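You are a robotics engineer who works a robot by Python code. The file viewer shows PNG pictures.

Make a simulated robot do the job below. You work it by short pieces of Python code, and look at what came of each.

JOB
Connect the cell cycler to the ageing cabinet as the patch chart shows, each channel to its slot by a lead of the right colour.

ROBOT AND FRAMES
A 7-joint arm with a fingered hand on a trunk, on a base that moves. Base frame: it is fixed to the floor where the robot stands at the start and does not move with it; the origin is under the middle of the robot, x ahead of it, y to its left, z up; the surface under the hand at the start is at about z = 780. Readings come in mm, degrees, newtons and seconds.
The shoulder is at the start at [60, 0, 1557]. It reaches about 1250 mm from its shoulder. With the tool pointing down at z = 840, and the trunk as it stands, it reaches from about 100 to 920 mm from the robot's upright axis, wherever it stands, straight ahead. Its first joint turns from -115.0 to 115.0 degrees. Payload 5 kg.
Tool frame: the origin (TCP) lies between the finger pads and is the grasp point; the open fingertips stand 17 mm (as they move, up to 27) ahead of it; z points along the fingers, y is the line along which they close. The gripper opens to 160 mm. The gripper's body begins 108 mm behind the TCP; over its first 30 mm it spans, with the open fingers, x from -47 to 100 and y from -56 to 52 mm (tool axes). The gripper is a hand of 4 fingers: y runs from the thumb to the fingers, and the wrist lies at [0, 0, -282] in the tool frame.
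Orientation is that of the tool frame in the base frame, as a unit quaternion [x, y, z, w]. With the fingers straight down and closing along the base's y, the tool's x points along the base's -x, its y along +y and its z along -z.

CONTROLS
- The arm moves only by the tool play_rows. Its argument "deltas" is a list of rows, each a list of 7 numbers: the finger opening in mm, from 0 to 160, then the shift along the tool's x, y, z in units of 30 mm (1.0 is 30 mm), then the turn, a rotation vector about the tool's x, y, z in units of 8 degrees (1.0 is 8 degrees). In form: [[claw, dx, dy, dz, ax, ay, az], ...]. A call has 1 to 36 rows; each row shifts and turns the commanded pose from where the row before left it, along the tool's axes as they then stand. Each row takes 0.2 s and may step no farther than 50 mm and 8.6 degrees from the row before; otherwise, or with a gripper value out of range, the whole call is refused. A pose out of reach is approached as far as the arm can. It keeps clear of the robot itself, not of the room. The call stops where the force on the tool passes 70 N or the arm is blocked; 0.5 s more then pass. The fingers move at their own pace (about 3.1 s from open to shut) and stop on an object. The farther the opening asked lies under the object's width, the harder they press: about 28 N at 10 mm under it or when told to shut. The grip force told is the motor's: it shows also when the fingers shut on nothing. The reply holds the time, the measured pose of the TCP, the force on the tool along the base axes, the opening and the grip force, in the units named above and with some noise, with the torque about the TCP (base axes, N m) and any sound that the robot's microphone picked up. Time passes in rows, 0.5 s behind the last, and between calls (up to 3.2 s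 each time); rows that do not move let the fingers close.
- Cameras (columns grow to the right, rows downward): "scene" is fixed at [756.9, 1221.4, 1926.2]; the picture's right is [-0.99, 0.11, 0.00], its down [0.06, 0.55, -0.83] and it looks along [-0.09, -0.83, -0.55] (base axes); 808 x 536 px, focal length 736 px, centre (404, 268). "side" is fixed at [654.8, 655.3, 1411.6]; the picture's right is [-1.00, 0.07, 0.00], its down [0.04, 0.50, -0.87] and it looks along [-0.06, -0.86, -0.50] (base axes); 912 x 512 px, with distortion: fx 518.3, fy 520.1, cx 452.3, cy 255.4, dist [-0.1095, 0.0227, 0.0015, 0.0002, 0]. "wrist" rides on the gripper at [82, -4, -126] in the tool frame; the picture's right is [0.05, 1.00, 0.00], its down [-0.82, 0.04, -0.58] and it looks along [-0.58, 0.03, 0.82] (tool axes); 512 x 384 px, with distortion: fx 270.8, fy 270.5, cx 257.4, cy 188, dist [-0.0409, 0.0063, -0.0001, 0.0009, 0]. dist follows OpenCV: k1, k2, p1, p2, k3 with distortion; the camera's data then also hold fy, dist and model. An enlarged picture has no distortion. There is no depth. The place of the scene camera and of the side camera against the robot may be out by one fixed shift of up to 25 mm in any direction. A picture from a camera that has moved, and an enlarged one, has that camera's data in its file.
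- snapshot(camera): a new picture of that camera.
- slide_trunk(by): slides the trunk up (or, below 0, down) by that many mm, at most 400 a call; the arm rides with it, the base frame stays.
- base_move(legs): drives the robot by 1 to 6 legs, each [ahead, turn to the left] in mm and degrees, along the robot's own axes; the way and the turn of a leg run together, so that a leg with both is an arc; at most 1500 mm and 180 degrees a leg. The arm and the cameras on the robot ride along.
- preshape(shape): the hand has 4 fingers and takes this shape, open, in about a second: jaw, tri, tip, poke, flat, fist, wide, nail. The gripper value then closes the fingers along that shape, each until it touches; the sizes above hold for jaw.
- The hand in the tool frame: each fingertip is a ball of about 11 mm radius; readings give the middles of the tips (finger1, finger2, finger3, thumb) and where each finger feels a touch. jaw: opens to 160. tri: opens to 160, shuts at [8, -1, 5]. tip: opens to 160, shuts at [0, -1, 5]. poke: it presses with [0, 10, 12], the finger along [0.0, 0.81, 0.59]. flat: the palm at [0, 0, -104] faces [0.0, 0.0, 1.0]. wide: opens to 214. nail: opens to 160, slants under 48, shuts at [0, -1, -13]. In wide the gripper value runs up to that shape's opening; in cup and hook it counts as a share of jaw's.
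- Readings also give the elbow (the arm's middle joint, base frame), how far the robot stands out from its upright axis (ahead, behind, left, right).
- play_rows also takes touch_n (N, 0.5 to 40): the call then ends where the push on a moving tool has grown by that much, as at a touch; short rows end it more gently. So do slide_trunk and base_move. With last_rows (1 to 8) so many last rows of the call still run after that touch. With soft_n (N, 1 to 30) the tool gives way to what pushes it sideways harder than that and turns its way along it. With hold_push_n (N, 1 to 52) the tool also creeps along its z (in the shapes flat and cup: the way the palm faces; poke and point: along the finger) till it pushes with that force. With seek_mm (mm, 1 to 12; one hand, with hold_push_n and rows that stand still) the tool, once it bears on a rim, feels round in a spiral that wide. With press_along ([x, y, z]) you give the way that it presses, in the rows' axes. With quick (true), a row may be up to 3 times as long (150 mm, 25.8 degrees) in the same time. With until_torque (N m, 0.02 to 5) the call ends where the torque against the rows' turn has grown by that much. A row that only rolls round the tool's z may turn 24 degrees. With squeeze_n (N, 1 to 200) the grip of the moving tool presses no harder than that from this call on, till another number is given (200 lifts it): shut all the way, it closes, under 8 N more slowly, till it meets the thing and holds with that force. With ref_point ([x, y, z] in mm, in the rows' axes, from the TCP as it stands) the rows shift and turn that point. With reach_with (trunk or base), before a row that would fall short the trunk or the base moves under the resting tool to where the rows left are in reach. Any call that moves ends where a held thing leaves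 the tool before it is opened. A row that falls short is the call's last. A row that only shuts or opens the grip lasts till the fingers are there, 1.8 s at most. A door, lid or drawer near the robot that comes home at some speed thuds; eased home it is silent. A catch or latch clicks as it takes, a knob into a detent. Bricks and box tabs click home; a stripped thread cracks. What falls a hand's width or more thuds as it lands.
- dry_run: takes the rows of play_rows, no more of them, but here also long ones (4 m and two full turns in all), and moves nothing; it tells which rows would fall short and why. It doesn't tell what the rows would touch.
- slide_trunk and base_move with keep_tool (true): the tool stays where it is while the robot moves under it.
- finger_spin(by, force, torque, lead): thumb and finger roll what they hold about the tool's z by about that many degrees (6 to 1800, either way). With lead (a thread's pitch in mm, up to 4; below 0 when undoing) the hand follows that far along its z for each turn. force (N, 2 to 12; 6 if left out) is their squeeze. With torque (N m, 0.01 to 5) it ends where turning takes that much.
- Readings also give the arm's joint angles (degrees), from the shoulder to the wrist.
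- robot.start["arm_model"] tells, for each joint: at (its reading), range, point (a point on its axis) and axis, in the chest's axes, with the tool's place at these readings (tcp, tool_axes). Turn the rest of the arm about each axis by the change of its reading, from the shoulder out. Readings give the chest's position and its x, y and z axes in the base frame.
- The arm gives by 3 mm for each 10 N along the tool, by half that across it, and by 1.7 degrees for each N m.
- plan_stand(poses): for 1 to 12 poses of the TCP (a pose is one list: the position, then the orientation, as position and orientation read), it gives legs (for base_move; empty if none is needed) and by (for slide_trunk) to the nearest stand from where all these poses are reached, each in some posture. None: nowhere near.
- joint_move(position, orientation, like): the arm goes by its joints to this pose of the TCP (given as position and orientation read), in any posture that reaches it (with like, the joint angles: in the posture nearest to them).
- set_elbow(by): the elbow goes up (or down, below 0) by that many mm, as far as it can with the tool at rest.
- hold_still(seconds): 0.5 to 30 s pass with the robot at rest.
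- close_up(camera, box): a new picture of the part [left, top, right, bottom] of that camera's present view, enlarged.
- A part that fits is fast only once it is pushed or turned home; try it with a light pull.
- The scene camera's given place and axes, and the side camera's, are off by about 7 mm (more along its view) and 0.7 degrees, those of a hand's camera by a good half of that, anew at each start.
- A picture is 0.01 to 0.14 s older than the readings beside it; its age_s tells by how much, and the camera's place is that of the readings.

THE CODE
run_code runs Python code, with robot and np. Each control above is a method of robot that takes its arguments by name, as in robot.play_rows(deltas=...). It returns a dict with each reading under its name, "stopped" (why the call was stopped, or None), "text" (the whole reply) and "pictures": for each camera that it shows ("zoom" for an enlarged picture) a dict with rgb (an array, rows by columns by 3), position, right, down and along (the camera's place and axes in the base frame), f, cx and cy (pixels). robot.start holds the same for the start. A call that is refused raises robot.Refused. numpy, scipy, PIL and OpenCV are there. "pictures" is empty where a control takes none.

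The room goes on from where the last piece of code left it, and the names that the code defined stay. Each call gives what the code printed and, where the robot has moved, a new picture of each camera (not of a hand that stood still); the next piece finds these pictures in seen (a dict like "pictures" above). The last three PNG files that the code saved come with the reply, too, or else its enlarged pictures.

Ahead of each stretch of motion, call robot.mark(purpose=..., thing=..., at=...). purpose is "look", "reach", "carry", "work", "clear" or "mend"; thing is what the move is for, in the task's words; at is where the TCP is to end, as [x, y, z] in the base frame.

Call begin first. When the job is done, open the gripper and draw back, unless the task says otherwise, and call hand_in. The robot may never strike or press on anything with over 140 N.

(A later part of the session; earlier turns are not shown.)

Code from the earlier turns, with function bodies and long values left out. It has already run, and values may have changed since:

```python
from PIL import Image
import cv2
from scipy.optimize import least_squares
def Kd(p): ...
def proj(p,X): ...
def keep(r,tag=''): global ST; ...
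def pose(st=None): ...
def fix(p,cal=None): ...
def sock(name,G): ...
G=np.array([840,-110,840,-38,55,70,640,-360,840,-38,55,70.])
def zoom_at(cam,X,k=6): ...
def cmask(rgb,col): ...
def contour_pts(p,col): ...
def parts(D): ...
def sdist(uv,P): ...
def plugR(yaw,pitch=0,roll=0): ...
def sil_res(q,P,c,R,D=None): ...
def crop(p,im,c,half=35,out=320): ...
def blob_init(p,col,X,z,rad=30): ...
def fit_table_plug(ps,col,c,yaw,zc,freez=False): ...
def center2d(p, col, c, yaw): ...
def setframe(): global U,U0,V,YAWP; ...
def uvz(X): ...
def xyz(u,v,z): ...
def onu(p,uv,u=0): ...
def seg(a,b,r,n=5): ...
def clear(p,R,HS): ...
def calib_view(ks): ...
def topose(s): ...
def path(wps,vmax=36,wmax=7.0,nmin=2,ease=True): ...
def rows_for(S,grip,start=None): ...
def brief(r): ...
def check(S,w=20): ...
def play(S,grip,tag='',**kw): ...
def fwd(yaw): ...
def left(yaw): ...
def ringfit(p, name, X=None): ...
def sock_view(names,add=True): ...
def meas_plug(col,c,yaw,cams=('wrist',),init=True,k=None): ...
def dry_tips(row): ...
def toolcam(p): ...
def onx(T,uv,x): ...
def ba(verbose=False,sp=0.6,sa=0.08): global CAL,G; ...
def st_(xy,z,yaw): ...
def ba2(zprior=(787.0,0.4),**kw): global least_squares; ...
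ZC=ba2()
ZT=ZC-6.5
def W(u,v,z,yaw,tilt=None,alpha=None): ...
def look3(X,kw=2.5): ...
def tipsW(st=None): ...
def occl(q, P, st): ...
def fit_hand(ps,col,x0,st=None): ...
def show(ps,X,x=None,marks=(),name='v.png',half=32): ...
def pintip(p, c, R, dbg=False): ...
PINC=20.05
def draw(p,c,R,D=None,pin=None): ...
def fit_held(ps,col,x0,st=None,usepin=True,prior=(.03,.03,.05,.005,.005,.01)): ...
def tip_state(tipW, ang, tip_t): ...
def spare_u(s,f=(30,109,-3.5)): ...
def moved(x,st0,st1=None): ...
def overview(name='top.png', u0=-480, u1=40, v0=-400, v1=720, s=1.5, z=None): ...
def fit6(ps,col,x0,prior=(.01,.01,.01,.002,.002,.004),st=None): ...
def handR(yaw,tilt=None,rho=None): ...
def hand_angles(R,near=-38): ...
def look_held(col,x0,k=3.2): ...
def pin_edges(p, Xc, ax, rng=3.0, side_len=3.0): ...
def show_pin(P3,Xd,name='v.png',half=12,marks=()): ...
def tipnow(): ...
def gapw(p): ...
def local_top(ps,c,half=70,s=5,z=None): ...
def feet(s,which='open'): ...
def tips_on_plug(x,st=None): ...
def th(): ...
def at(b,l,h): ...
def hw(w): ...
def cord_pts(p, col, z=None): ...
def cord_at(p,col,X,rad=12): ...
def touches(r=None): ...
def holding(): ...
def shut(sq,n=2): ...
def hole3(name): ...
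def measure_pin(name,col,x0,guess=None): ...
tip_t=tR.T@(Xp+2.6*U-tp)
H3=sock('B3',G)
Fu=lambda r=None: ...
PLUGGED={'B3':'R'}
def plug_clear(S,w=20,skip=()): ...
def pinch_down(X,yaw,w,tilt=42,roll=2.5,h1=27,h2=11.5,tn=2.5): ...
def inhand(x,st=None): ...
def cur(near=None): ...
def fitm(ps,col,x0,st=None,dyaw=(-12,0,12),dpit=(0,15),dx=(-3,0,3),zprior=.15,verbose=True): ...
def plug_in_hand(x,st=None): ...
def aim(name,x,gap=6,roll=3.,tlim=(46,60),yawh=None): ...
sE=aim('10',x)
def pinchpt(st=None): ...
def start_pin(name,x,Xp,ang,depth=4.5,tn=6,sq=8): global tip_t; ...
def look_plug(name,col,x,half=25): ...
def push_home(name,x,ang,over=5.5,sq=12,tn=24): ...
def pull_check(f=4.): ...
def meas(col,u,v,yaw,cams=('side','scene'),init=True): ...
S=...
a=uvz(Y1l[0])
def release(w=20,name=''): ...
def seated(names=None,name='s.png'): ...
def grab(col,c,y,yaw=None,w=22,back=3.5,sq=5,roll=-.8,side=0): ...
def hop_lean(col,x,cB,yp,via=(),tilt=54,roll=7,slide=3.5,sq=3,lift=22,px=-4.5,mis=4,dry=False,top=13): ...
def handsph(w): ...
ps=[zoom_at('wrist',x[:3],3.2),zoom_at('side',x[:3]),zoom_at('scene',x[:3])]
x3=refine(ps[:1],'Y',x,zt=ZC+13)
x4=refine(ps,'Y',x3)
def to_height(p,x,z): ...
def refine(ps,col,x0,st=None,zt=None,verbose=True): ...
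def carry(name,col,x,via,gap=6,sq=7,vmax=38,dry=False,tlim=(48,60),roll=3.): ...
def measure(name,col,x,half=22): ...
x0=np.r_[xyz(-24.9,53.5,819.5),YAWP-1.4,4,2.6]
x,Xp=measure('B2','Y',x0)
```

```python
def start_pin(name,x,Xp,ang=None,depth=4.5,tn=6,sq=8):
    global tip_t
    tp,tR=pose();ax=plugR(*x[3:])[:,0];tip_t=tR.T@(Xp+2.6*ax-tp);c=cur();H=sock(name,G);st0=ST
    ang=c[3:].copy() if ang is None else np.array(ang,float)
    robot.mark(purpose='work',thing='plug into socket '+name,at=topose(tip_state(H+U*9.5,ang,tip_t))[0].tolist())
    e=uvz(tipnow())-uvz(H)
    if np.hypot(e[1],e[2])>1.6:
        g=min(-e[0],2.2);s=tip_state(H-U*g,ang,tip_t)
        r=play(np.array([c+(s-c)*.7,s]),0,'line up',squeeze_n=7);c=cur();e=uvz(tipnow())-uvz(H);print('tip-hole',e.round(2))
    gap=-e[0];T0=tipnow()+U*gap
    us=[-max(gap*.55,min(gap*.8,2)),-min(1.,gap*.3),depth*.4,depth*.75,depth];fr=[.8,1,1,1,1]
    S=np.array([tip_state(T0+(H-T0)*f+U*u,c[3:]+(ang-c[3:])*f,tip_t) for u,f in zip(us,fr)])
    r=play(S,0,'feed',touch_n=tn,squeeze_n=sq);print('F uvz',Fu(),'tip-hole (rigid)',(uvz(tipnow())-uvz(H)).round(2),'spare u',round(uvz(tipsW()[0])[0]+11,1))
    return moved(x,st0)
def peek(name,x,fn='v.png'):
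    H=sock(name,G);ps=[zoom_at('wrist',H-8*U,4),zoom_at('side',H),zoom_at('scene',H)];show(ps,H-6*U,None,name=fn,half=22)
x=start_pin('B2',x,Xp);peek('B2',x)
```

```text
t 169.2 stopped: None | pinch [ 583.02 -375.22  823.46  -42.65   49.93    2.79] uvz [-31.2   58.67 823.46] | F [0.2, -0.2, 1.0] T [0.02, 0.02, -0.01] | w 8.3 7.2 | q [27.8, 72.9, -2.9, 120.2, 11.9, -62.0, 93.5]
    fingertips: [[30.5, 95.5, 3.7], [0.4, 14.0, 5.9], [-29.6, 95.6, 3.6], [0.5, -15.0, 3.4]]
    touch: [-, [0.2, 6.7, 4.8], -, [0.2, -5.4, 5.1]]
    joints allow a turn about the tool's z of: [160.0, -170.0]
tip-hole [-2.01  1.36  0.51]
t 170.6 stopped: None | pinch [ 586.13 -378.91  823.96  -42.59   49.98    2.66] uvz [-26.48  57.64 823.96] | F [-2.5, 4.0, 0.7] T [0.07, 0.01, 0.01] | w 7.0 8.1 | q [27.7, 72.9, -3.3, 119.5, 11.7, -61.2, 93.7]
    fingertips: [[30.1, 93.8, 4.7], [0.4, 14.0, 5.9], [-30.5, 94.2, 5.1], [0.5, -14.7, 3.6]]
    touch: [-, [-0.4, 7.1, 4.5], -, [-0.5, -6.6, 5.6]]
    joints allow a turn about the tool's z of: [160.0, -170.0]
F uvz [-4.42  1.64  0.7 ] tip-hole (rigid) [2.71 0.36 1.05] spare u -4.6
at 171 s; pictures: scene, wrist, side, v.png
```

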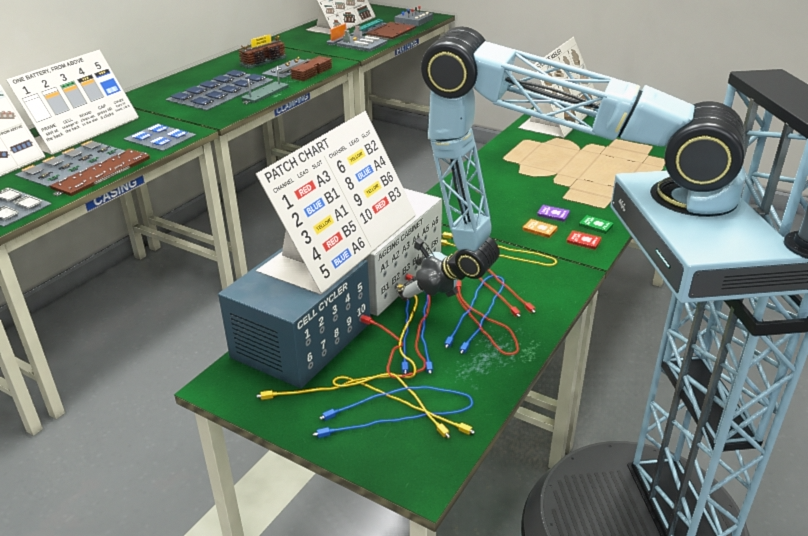

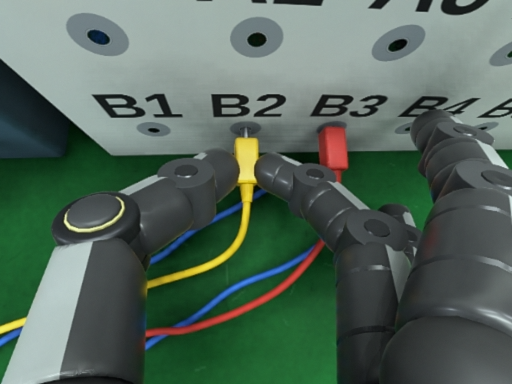

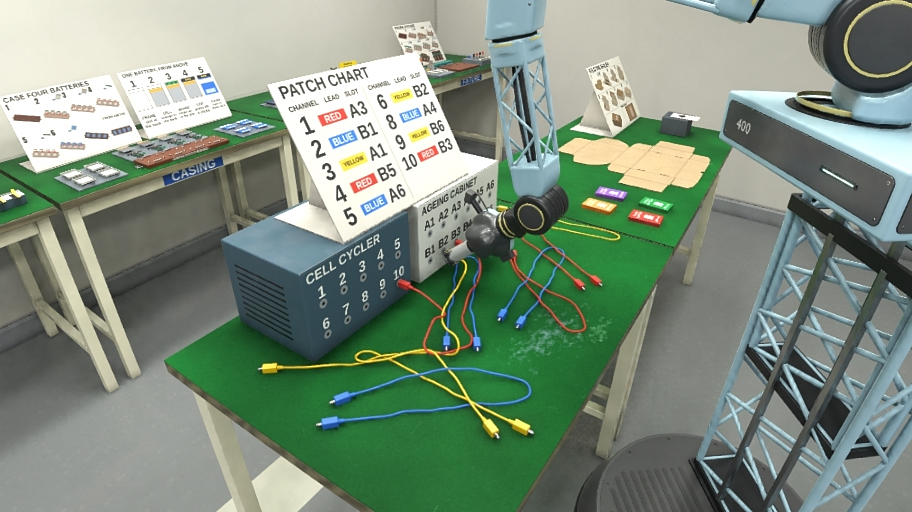

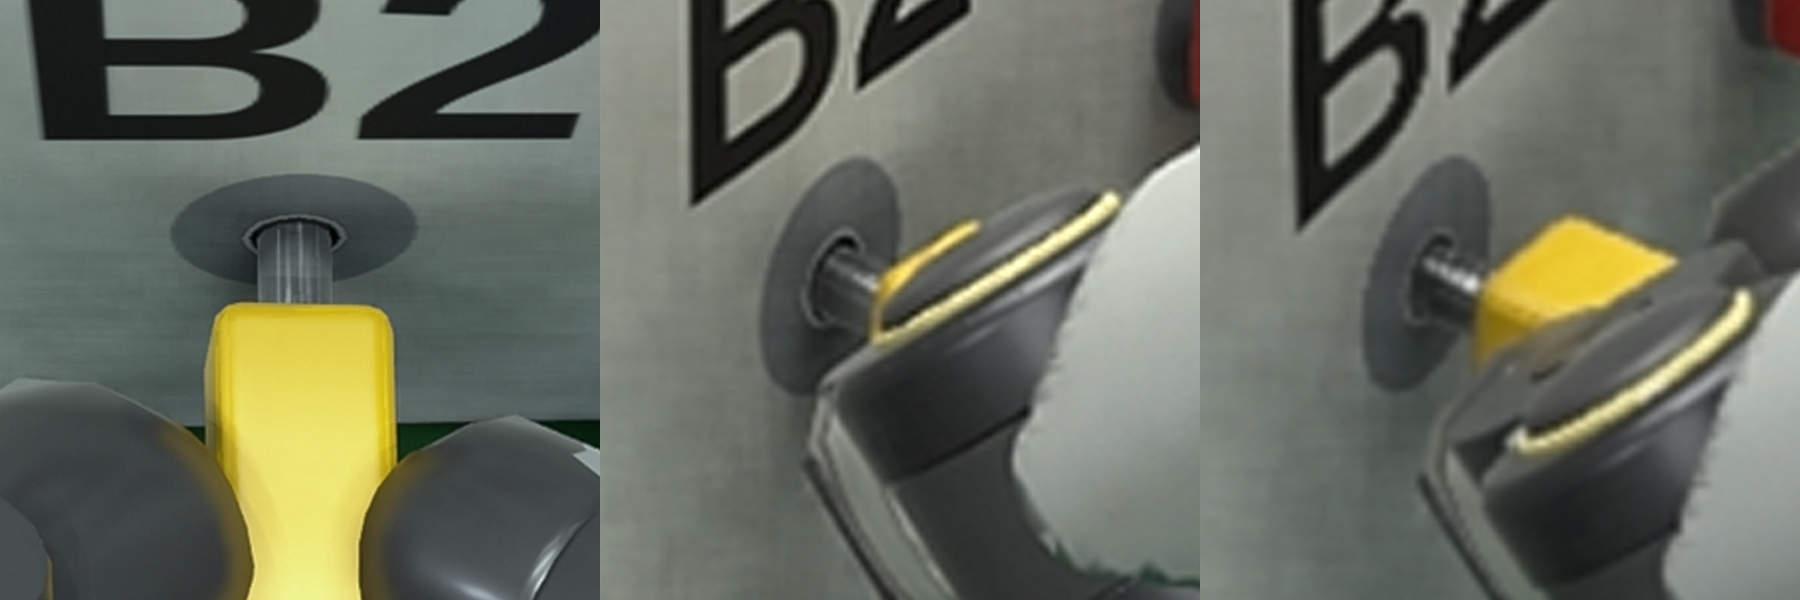

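```python
r=push_home('B2',x,[YAWP-6.5,53,3],over=6,sq=11)
if 'snap' in r['text']: pull_check()
x=look_plug('B2','Y',np.r_[sock('B2',G)-14*U,YAWP,0,0])
p=zoom_at('wrist',(H3+sock('B2',G))/2-8*U,2.5);Image.fromarray(cv2.resize(p['rgb'],None,fx=2.5,fy=2.5,interpolation=cv2.INTER_CUBIC)).save('m.png')
```

```text
side [ 0.   -0.56  0.98] go 11.9
t 172.0 stopped: None | pinch [ 593.03 -383.69  822.42  -44.13   52.29    3.11] uvz [-18.1   58.07 822.42] | F [-9.6, 8.8, 2.3] T [0.03, 0.03, 0.03] | w 7.6 10.9 | q [26.9, 74.1, -2.9, 118.4, 14.6, -63.6, 93.5]
    fingertips: [[30.1, 93.8, 4.7], [0.4, 14.0, 5.9], [-29.7, 93.9, 3.2], [-0.3, -14.5, 2.9]]
    touch: [-, [-0.1, 7.7, 4.7], -, [0.0, -4.8, 4.8]]
    joints allow a turn about the tool's z of: [160.0, -170.0]
F uvz [-12.98   1.11   2.3 ]
fit6 [-14.72  56.39 820.58] above flat 33.5 yaw,pitch,roll [-0.24  8.32 -0.18] [329, 37, 52] 0.057
centre - hole [-14.75  -0.1   -1.81]
at 172 s; pictures: scene, wrist, side, v.png, m.png
```

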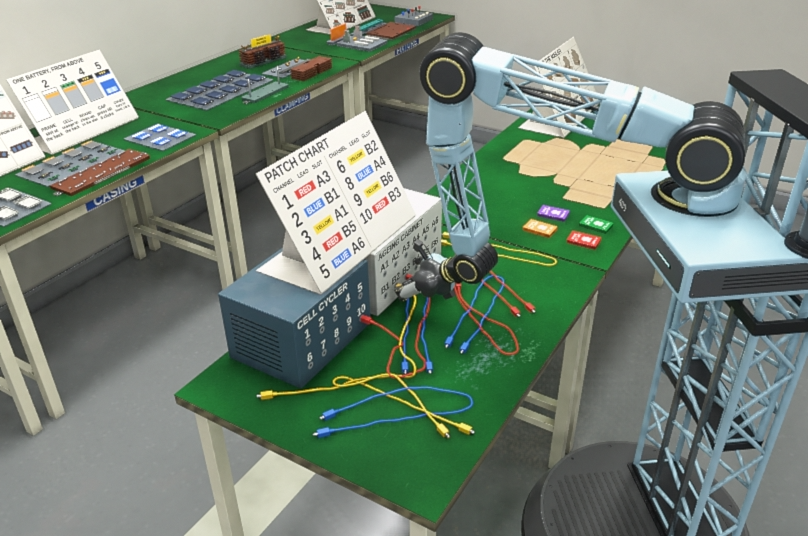

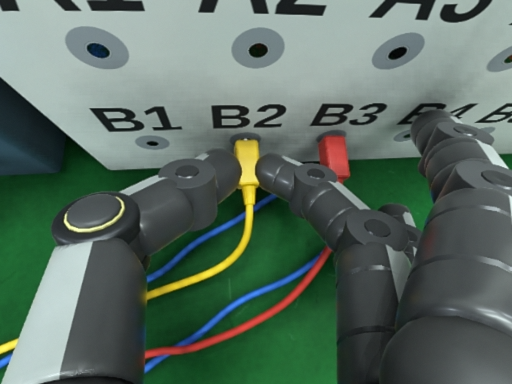

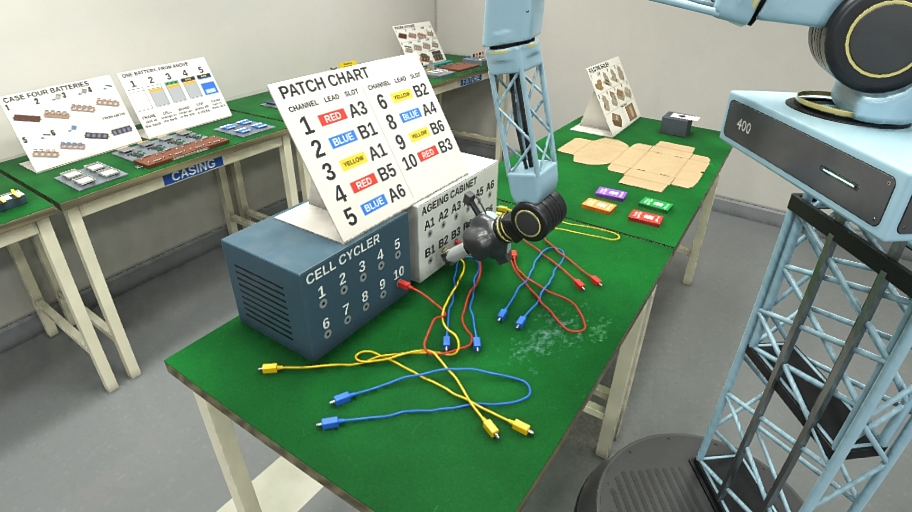

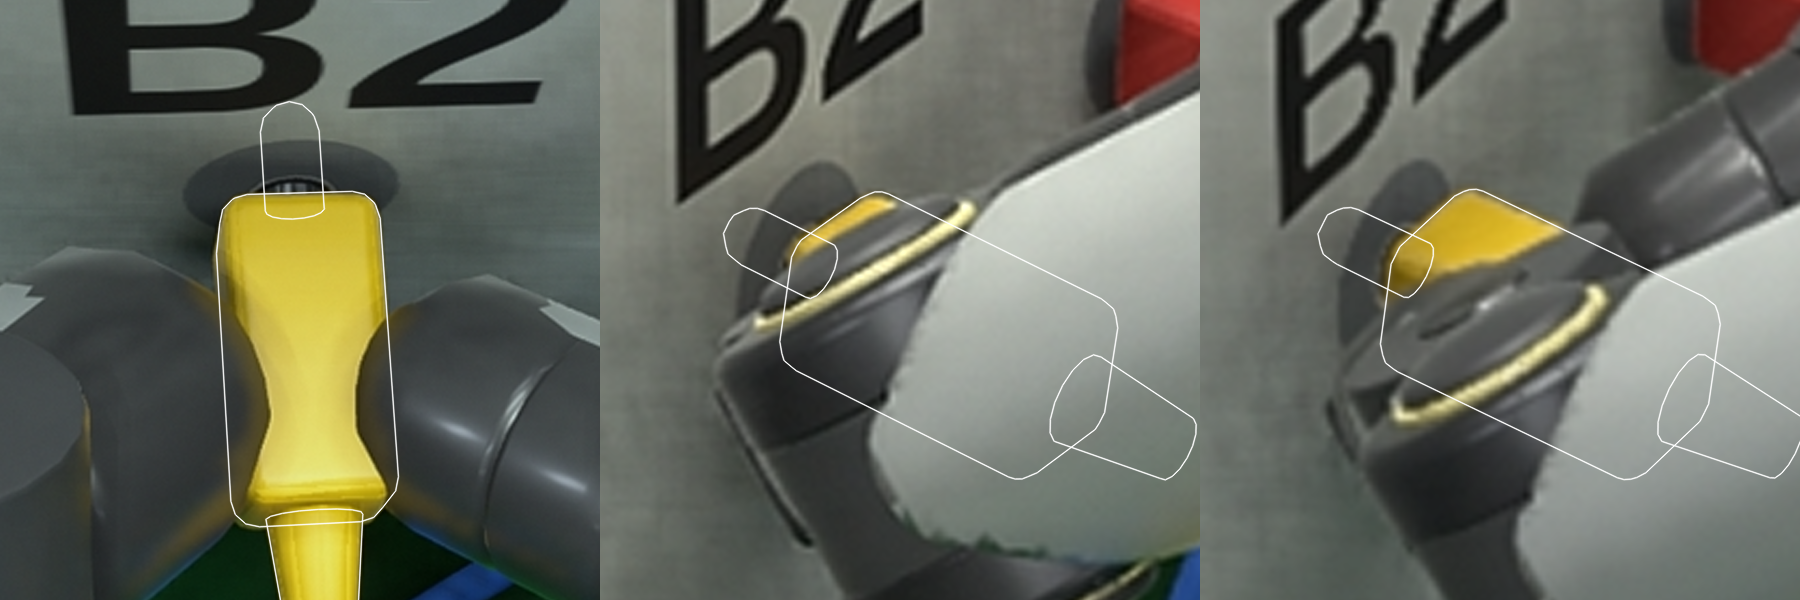

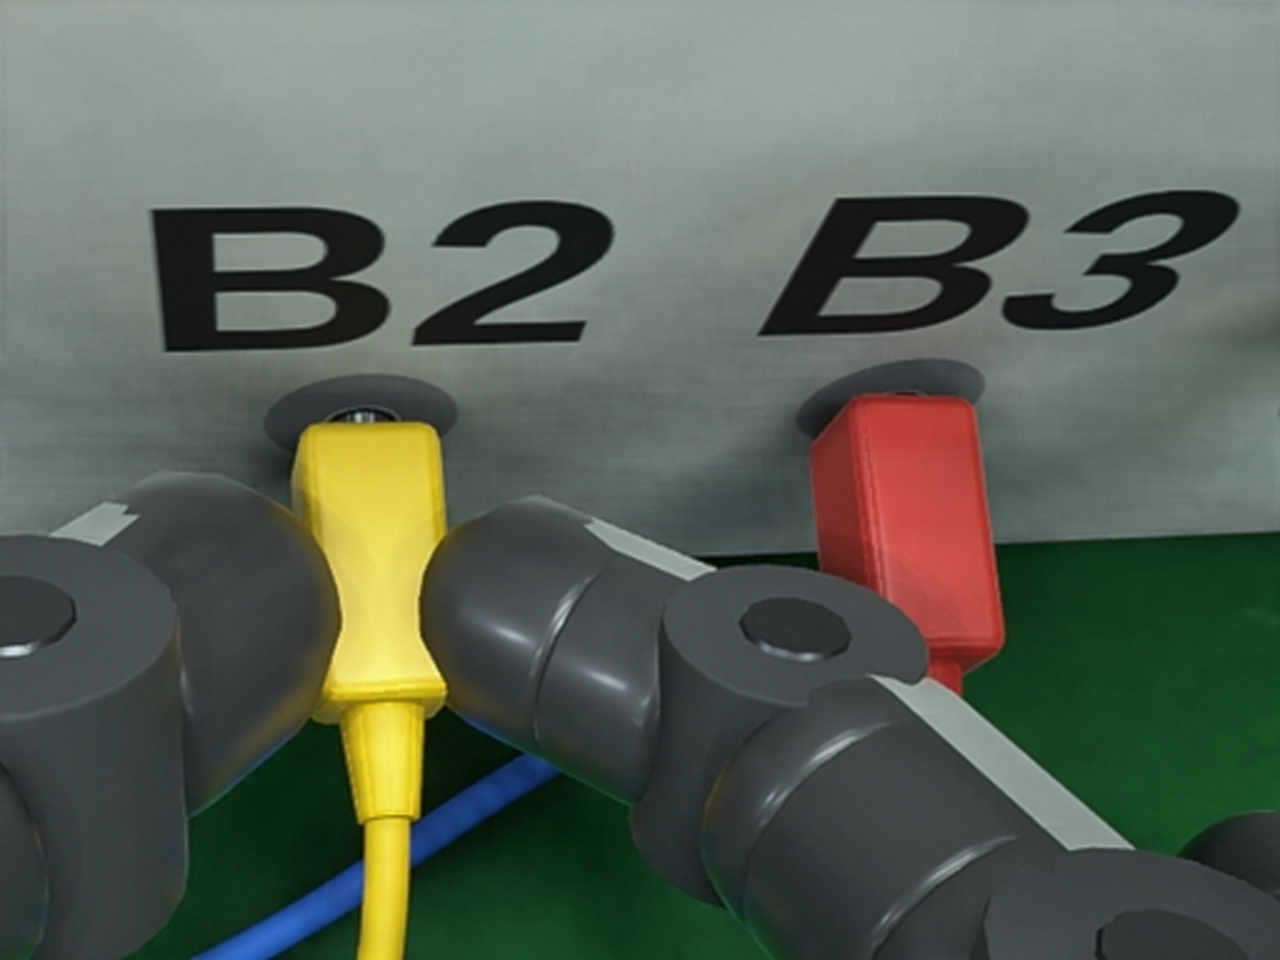

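```python
c=cur();s=c.copy();s[2]+=3.5;s[:3]+=U*2
r=play(np.array([c+(s-c)*.6,s]),0,'push',squeeze_n=11);print('F uvz',Fu())
x=look_plug('B2','Y',np.r_[sock('B2',G)-14*U,YAWP,2,0])
```

```text
t 172.8 stopped: None | pinch [ 593.93 -384.68  826.32  -44.01   52.16    3.21] uvz [-16.78  57.83 826.32] | F [-9.2, 9.8, -3.6] T [0.09, 0.03, -0.02] | w 7.5 10.7 | q [27.0, 73.6, -3.0, 118.5, 14.4, -63.0, 93.3]
    fingertips: [[30.1, 93.8, 4.7], [0.4, 14.0, 5.9], [-29.7, 93.9, 3.2], [0.0, -15.4, 2.7]]
    touch: [-, [0.2, 7.7, 5.6], -, [-0.9, -5.4, 5.0]]
    joints allow a turn about the tool's z of: [160.0, -170.0]
    heard: snap
F uvz [-13.27   2.15  -3.6 ]
fit6 [-12.84  56.34 821.55] above flat 34.5 yaw,pitch,roll [-0.01  7.43 -2.94] [336, 0, 45] 0.057
centre - hole [-12.88  -0.14  -0.83]
at 173 s; pictures: scene, wrist, side, v.png
```

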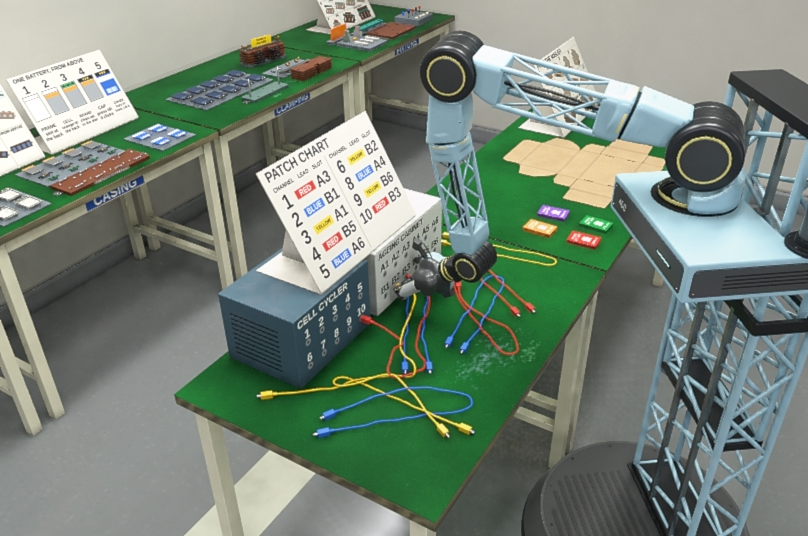

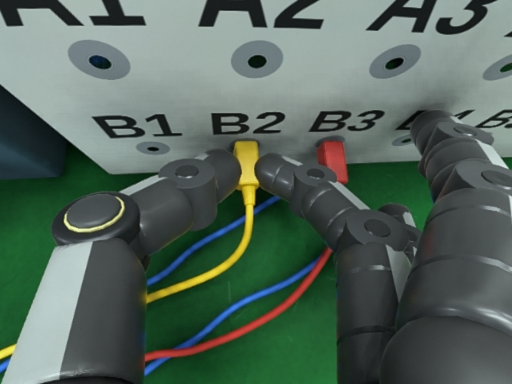

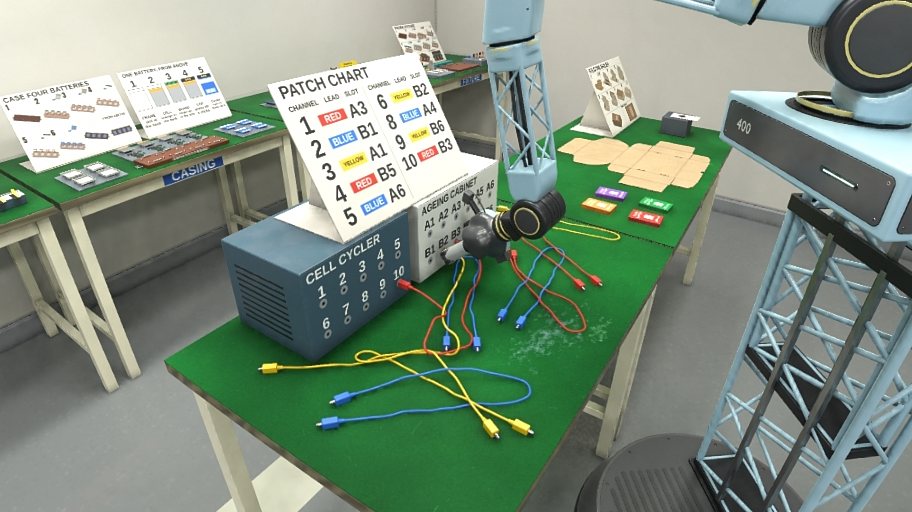

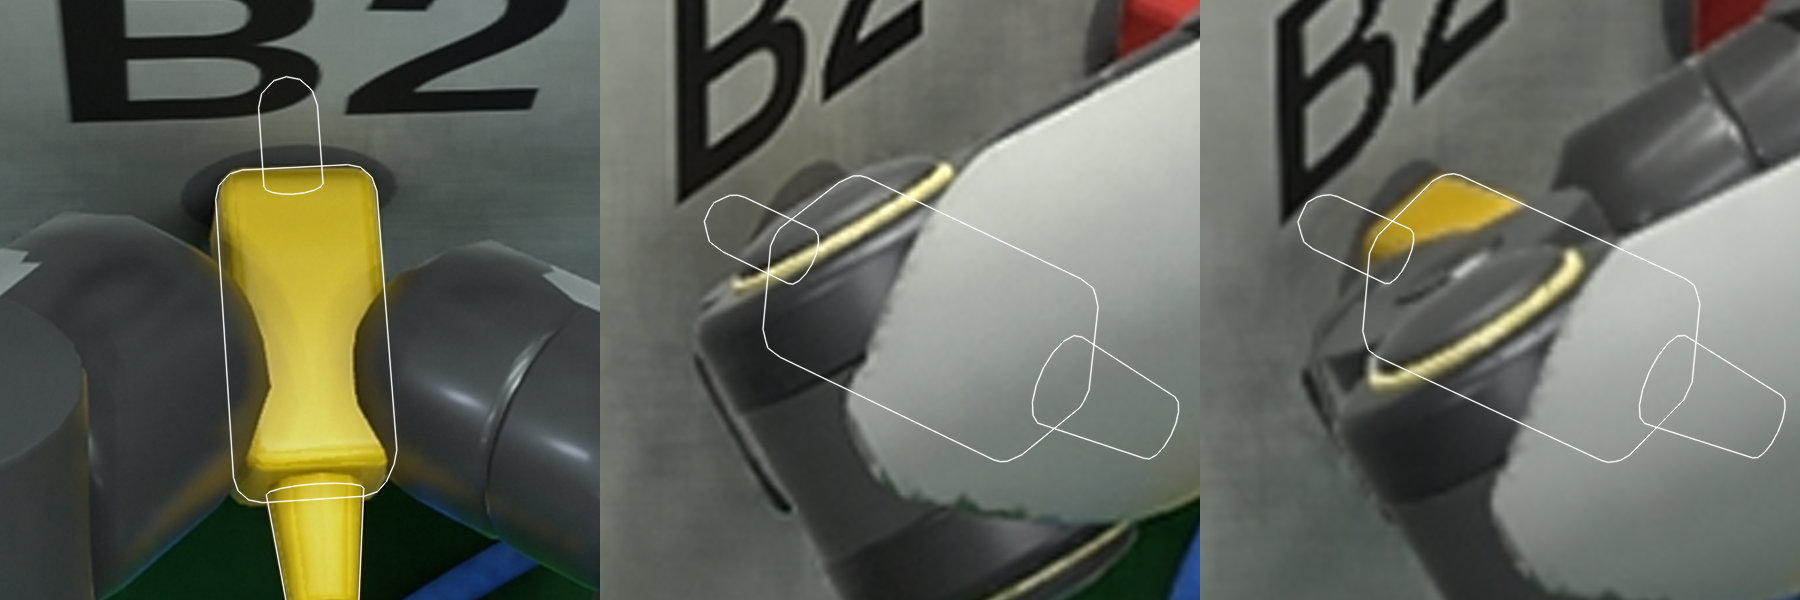

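```python
def pull_check(f=4.,k=2.0):
    c=cur();F=Fu();d=(-F[0]+f)/k;s2=c.copy();s2[:3]+=-U*d+V*F[1]/3+np.array([0,0,F[2]/3])
    r=play(np.array([c+(s2-c)*.6,s2,s2]),0,'pull');print('pull',round(d,1),'F uvz',Fu(),'hand moved',(uvz(cur()[:3])-uvz(c[:3])).round(1),'k',round((Fu()[0]-F[0])/d,2));return Fu()[0]
f=pull_check(4,2.1)
assert f>1.5
PLUGGED['B2']='Y'
release(20,'B2')
c=cur();a=uvz(H3)
sE=W(-20,a[1]+.5,a[2]+2.5,YAWP-6,52,4)
S=path([c,W(-25,52,850,YAWP-6,52,4),W(-24,a[1]+3,850,YAWP-6,52,4),sE],vmax=26)
print(len(S),check(S,21),plug_clear(S,21))
robot.mark(purpose='work',thing='red lead plug in slot B3, pressing it fully home',at=topose(sE)[0].tolist())
r=play(S,20,'over');peek('B3',None)
```

```text
t 173.4 stopped: None | pinch [ 592.35 -384.2   825.55  -44.17   52.66    3.07] uvz [-18.33  57.25 825.55] | F [1.6, 0.8, -0.6] T [0.05, 0.02, 0.03] | w 7.1 10.9 | q [27.0, 73.9, -2.9, 118.7, 14.5, -63.9, 93.5]
    fingertips: [[30.1, 93.8, 4.7], [0.4, 14.0, 5.9], [-29.7, 93.9, 3.2], [0.1, -14.6, 4.5]]
    touch: [-, [0.4, 7.8, 4.7], -, [0.4, -5.6, 5.3]]
    joints allow a turn about the tool's z of: [160.0, -170.0]
pull 8.2 F uvz [ 0.78  1.61 -0.6 ] hand moved [-1.5 -0.6 -0.8] k 1.71
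Traceback (most recent call last):
  File "code99", line 5, in <module>
    assert f>1.5
           ^^^^^
AssertionError
at 173 s; pictures: scene, wrist, side
```

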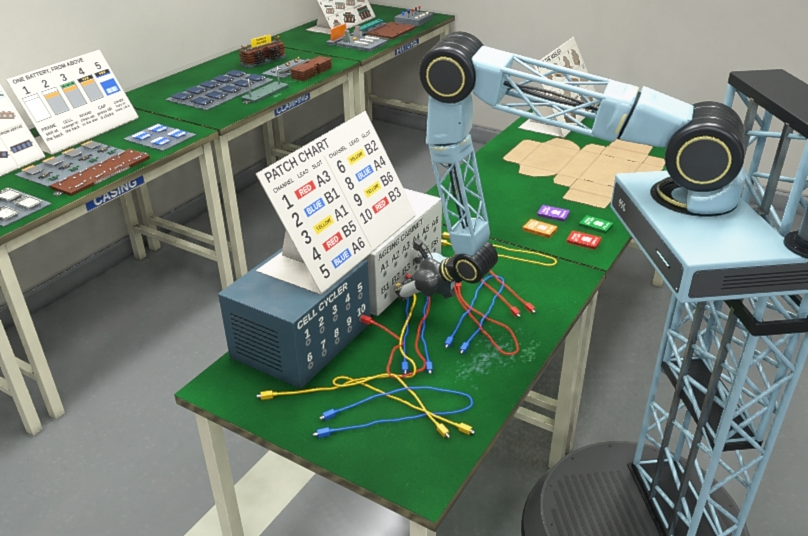

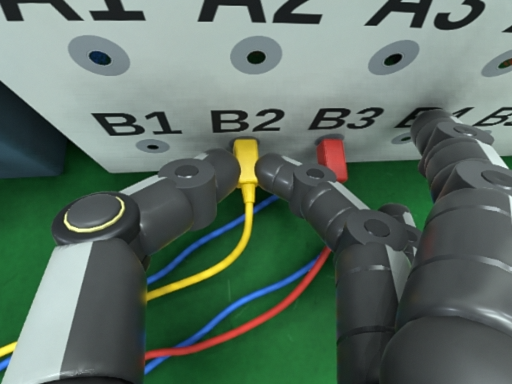

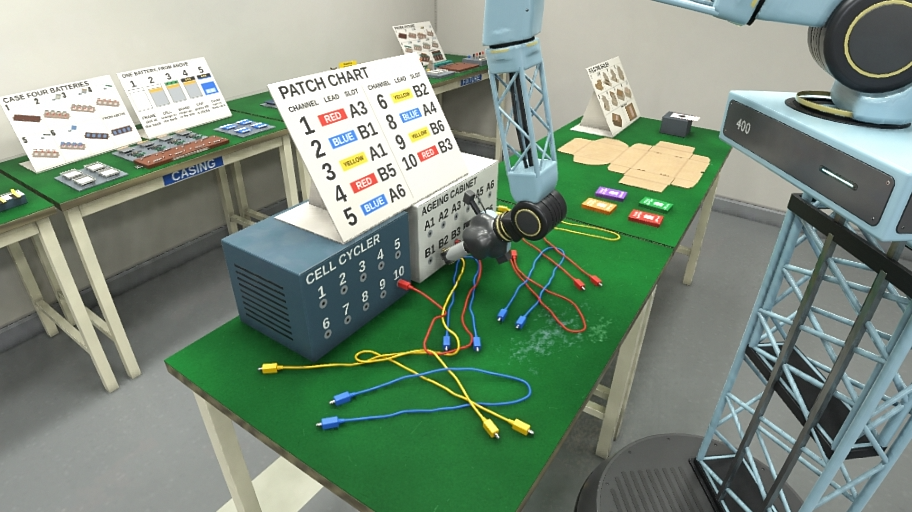

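```python
f=pull_check(4.3,1.7)
assert f>2
PLUGGED['B2']='Y'
release(20,'B2')
c=cur();a=uvz(H3)
sE=W(-20,a[1]+.5,a[2]+2.5,YAWP-6,52,4)
S=path([c,W(-25,52,850,YAWP-6,52,4),W(-24,a[1]+3,850,YAWP-6,52,4),sE],vmax=26)
print(len(S),check(S,21),plug_clear(S,21))
robot.mark(purpose='work',thing='red lead plug in slot B3, pressing it fully home',at=topose(sE)[0].tolist())
r=play(S,20,'over');peek('B3',None)
```

```text
t 174.1 stopped: None | pinch [ 591.85 -383.8   825.25  -44.17   52.66    3.07] uvz [-18.97  57.26 825.25] | F [3.9, -2.5, -0.3] T [-0.02, -0.02, 0.0] | w 6.5 10.9 | q [27.0, 74.0, -2.9, 118.7, 14.5, -64.2, 93.5]
    fingertips: [[30.1, 93.8, 4.7], [0.4, 14.0, 5.9], [-29.7, 93.9, 3.2], [0.1, -14.6, 4.5]]
    touch: [-, [-0.7, 8.2, 5.3], -, [-0.5, -5.8, 4.3]]
    joints allow a turn about the tool's z of: [160.0, -170.0]
pull 2.1 F uvz [ 4.62  0.4  -0.3 ] hand moved [-0.6  0.  -0.3] k 1.85
t 175.9 stopped: None | pinch [ 592.05 -383.3   824.55  -44.21   52.71    3.05] uvz [-19.11  57.78 824.55] | F [0.4, -0.3, 0.5] T [0.03, 0.04, 0.0] | w 19.6 0.0 | q [27.0, 74.0, -2.9, 118.6, 14.7, -64.0, 93.4]
    fingertips: [[30.2, 122.7, -13.0], [0.0, 21.1, 7.1], [-30.0, 122.9, -14.3], [0.7, -23.6, 3.5]]
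    joints allow a turn about the tool's z of: [160.0, -170.0]
6 [ 4.31 68.85 29.36] [ 3. 10.  6. 13.  2.  1.]
t 177.6 stopped: None | pinch [ 560.11 -426.28  825.3   -43.7    51.92    3.74] uvz [-18.17   4.24 825.3 ] | F [-0.4, -0.2, 1.1] T [-0.02, -0.03, 0.01] | w 19.7 0.1 | q [30.9, 74.0, -5.7, 119.1, 8.5, -63.7, 94.6]
    fingertips: [[30.1, 125.2, -14.2], [0.0, 21.1, 7.1], [-29.2, 124.5, -14.5], [0.7, -23.6, 3.5]]
    touch: [-, -, -, [-3.0, -43.8, -6.9]]
    joints allow a turn about the tool's z of: [160.0, -160.0]
at 178 s; pictures: scene, wrist, side, v.png
```

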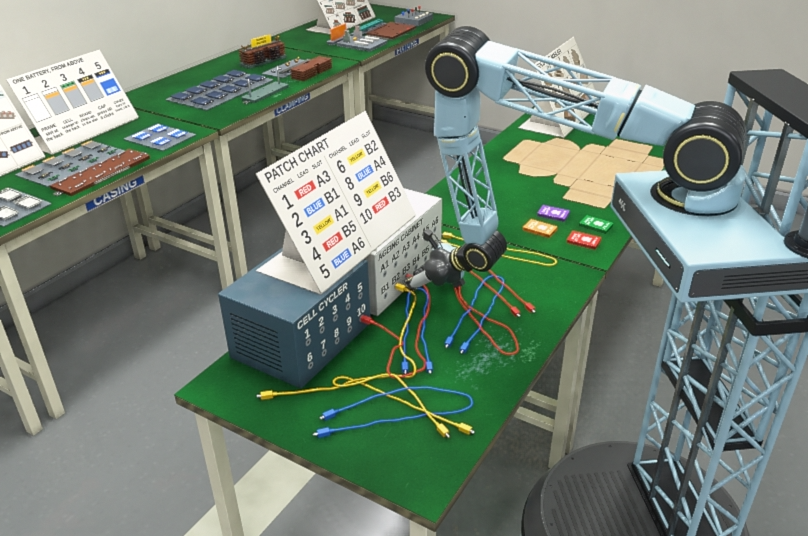

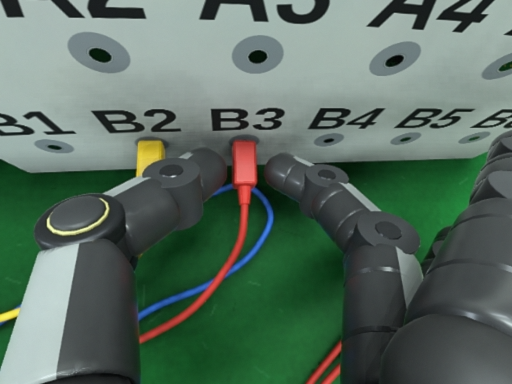

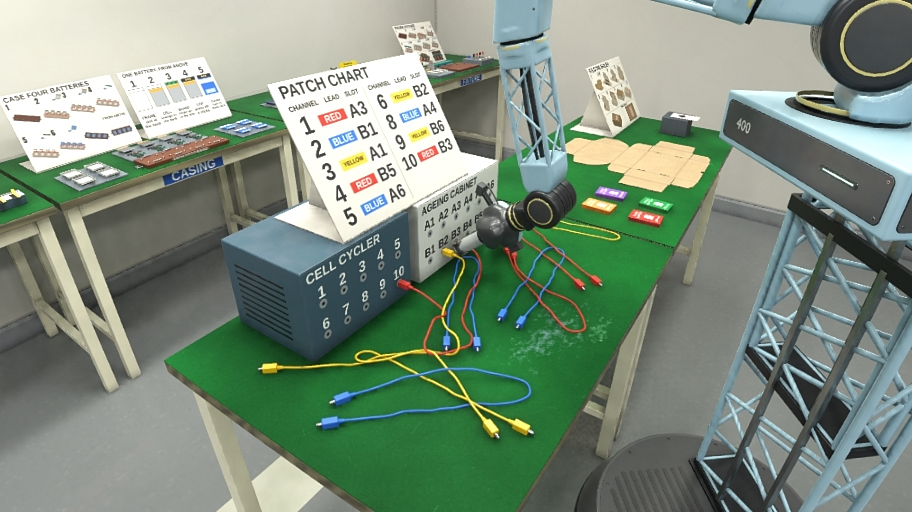

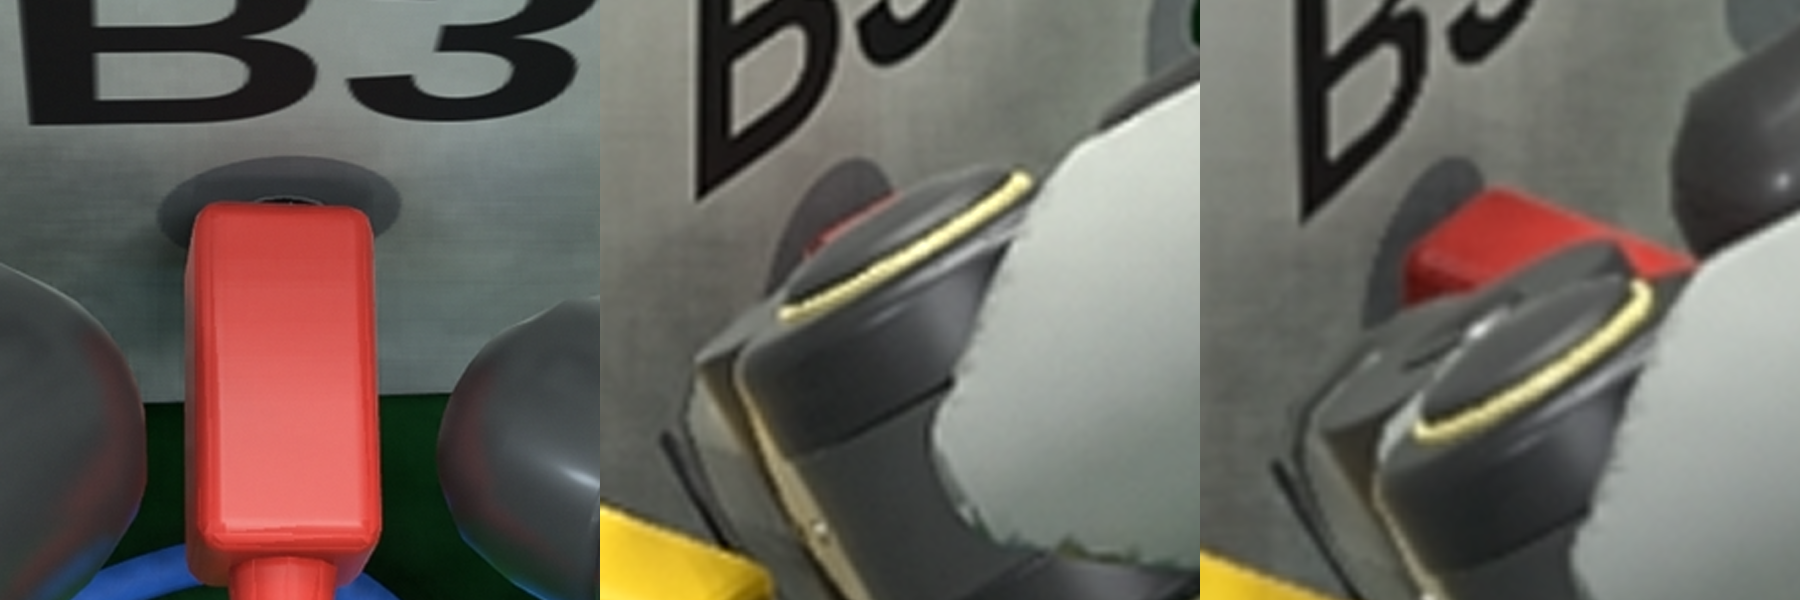

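```python
c=cur();s=c.copy();s[:3]-=U*2.5
rows=rows_for([s],15)+[[0,0,0,0,0,0,0]]
r=keep(robot.play_rows(deltas=rows,squeeze_n=11),'close');brief(r)
c=cur();s=c.copy();s[:3]+=U*8.5-V*.5+[0,0,.7]
r=play(np.array([c+(s-c)*t for t in(.4,.75,1)]),0,'push',touch_n=20,squeeze_n=11);print('F uvz',Fu());peek('B3',None)
```

```text
t 179.0 stopped: None | pinch [ 557.11 -424.18  824.9   -43.7    51.92    3.74] uvz [-21.83   4.08 824.9 ] | F [-0.2, -0.1, -0.5] T [-0.03, 0.0, 0.01] | w 13.1 10.5 | q [30.9, 74.0, -5.7, 119.4, 8.4, -64.0, 94.7]
    fingertips: [[29.8, 110.8, -3.7], [-0.3, 13.3, 4.4], [-29.7, 110.6, -2.8], [0.2, -18.0, 3.0]]
    touch: [-, [0.2, 5.0, 3.8], -, [-0.5, -7.8, 3.9]]
    joints allow a turn about the tool's z of: [160.0, -160.0]
t 180.0 stopped: None | pinch [ 561.01 -425.27  826.09  -43.62   51.74    3.7 ] uvz [-18.08   5.59 826.09] | F [-10.0, 8.3, -0.6] T [0.01, 0.03, -0.01] | w 13.0 10.8 | q [31.0, 73.7, -5.7, 119.0, 8.4, -63.1, 94.5]
    fingertips: [[29.8, 97.5, 3.4], [-0.3, 13.3, 4.4], [-30.2, 99.6, 2.8], [0.0, -17.2, 3.2]]
    touch: [-, [-0.2, 5.3, 3.9], -, [-0.8, -6.9, 3.7]]
    joints allow a turn about the tool's z of: [160.0, -160.0]
F uvz [-12.99   0.47  -0.6 ]
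at 180 s; pictures: scene, wrist, side, v.png
```

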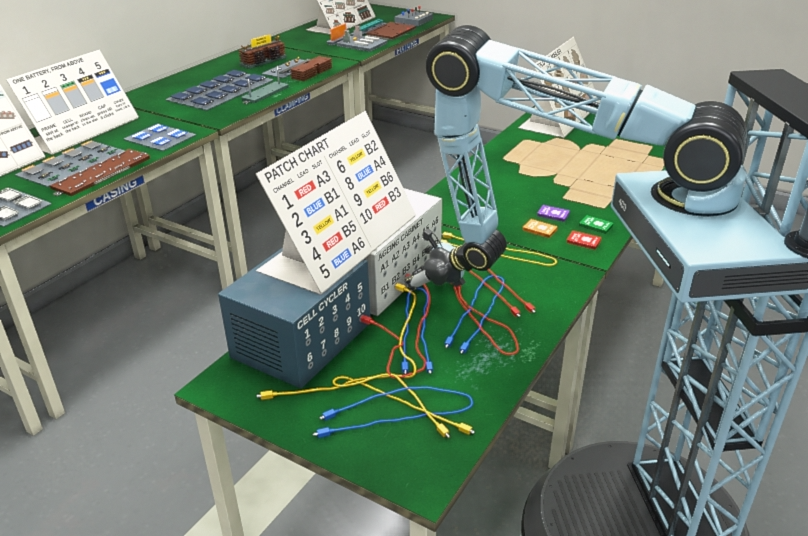

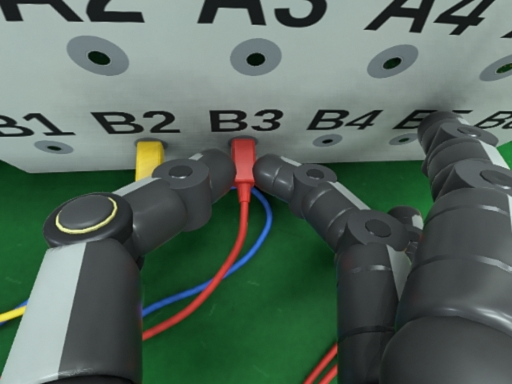

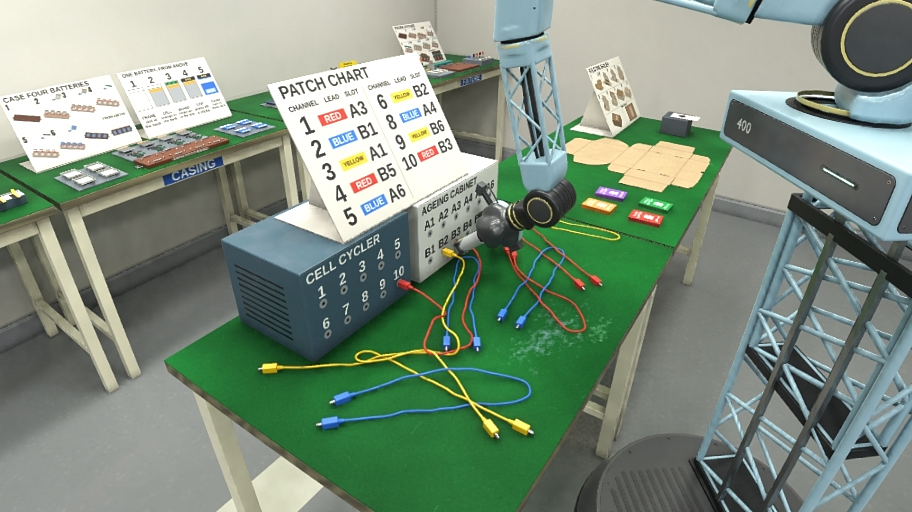

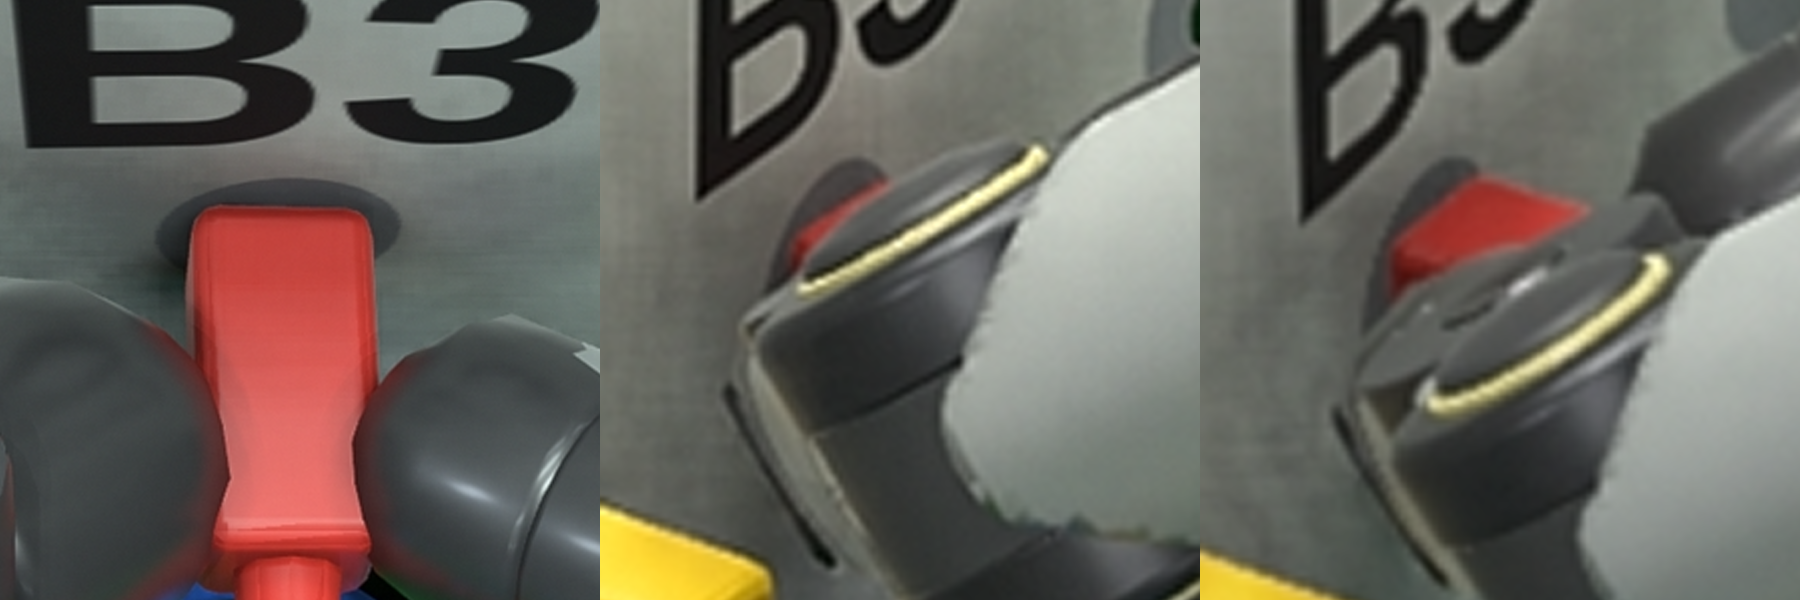

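```python
overview(u0=-460,u1=100,v0=-400,v1=680)
Y1r=meas('Y',38,533,40);B1l=meas('B',-127,555,49);B1r=meas('B',-106,506,63)
b=uvz(Y1r[0])
for psi in (70,74,78,82,86): print(psi,check([W(b[0],b[1],ZT+13,YAWP+psi,0,-1)],28))
```

```text
plug [934.79 -53.57 787.08] 4.4 res 0.14 uvz [ 51.09 528.17 787.08]
   rel yaw 42.0
plug [810.14  77.45 787.08] 10.6 res 0.06 uvz [-127.61  555.86  787.08]
   rel yaw 48.3
plug [796.8   25.54 787.08] 25.7 res 0.06 uvz [-106.49  506.6   787.08]
   rel yaw 63.4
70 [-11.5  120.06   0.15]
74 [-11.5  121.81   0.15]
78 [-10.52 122.13   0.15]
82 [ -6.99 120.68   0.15]
86 [ -5.48 119.37   0.15]
at 180 s; pictures: top.png
```

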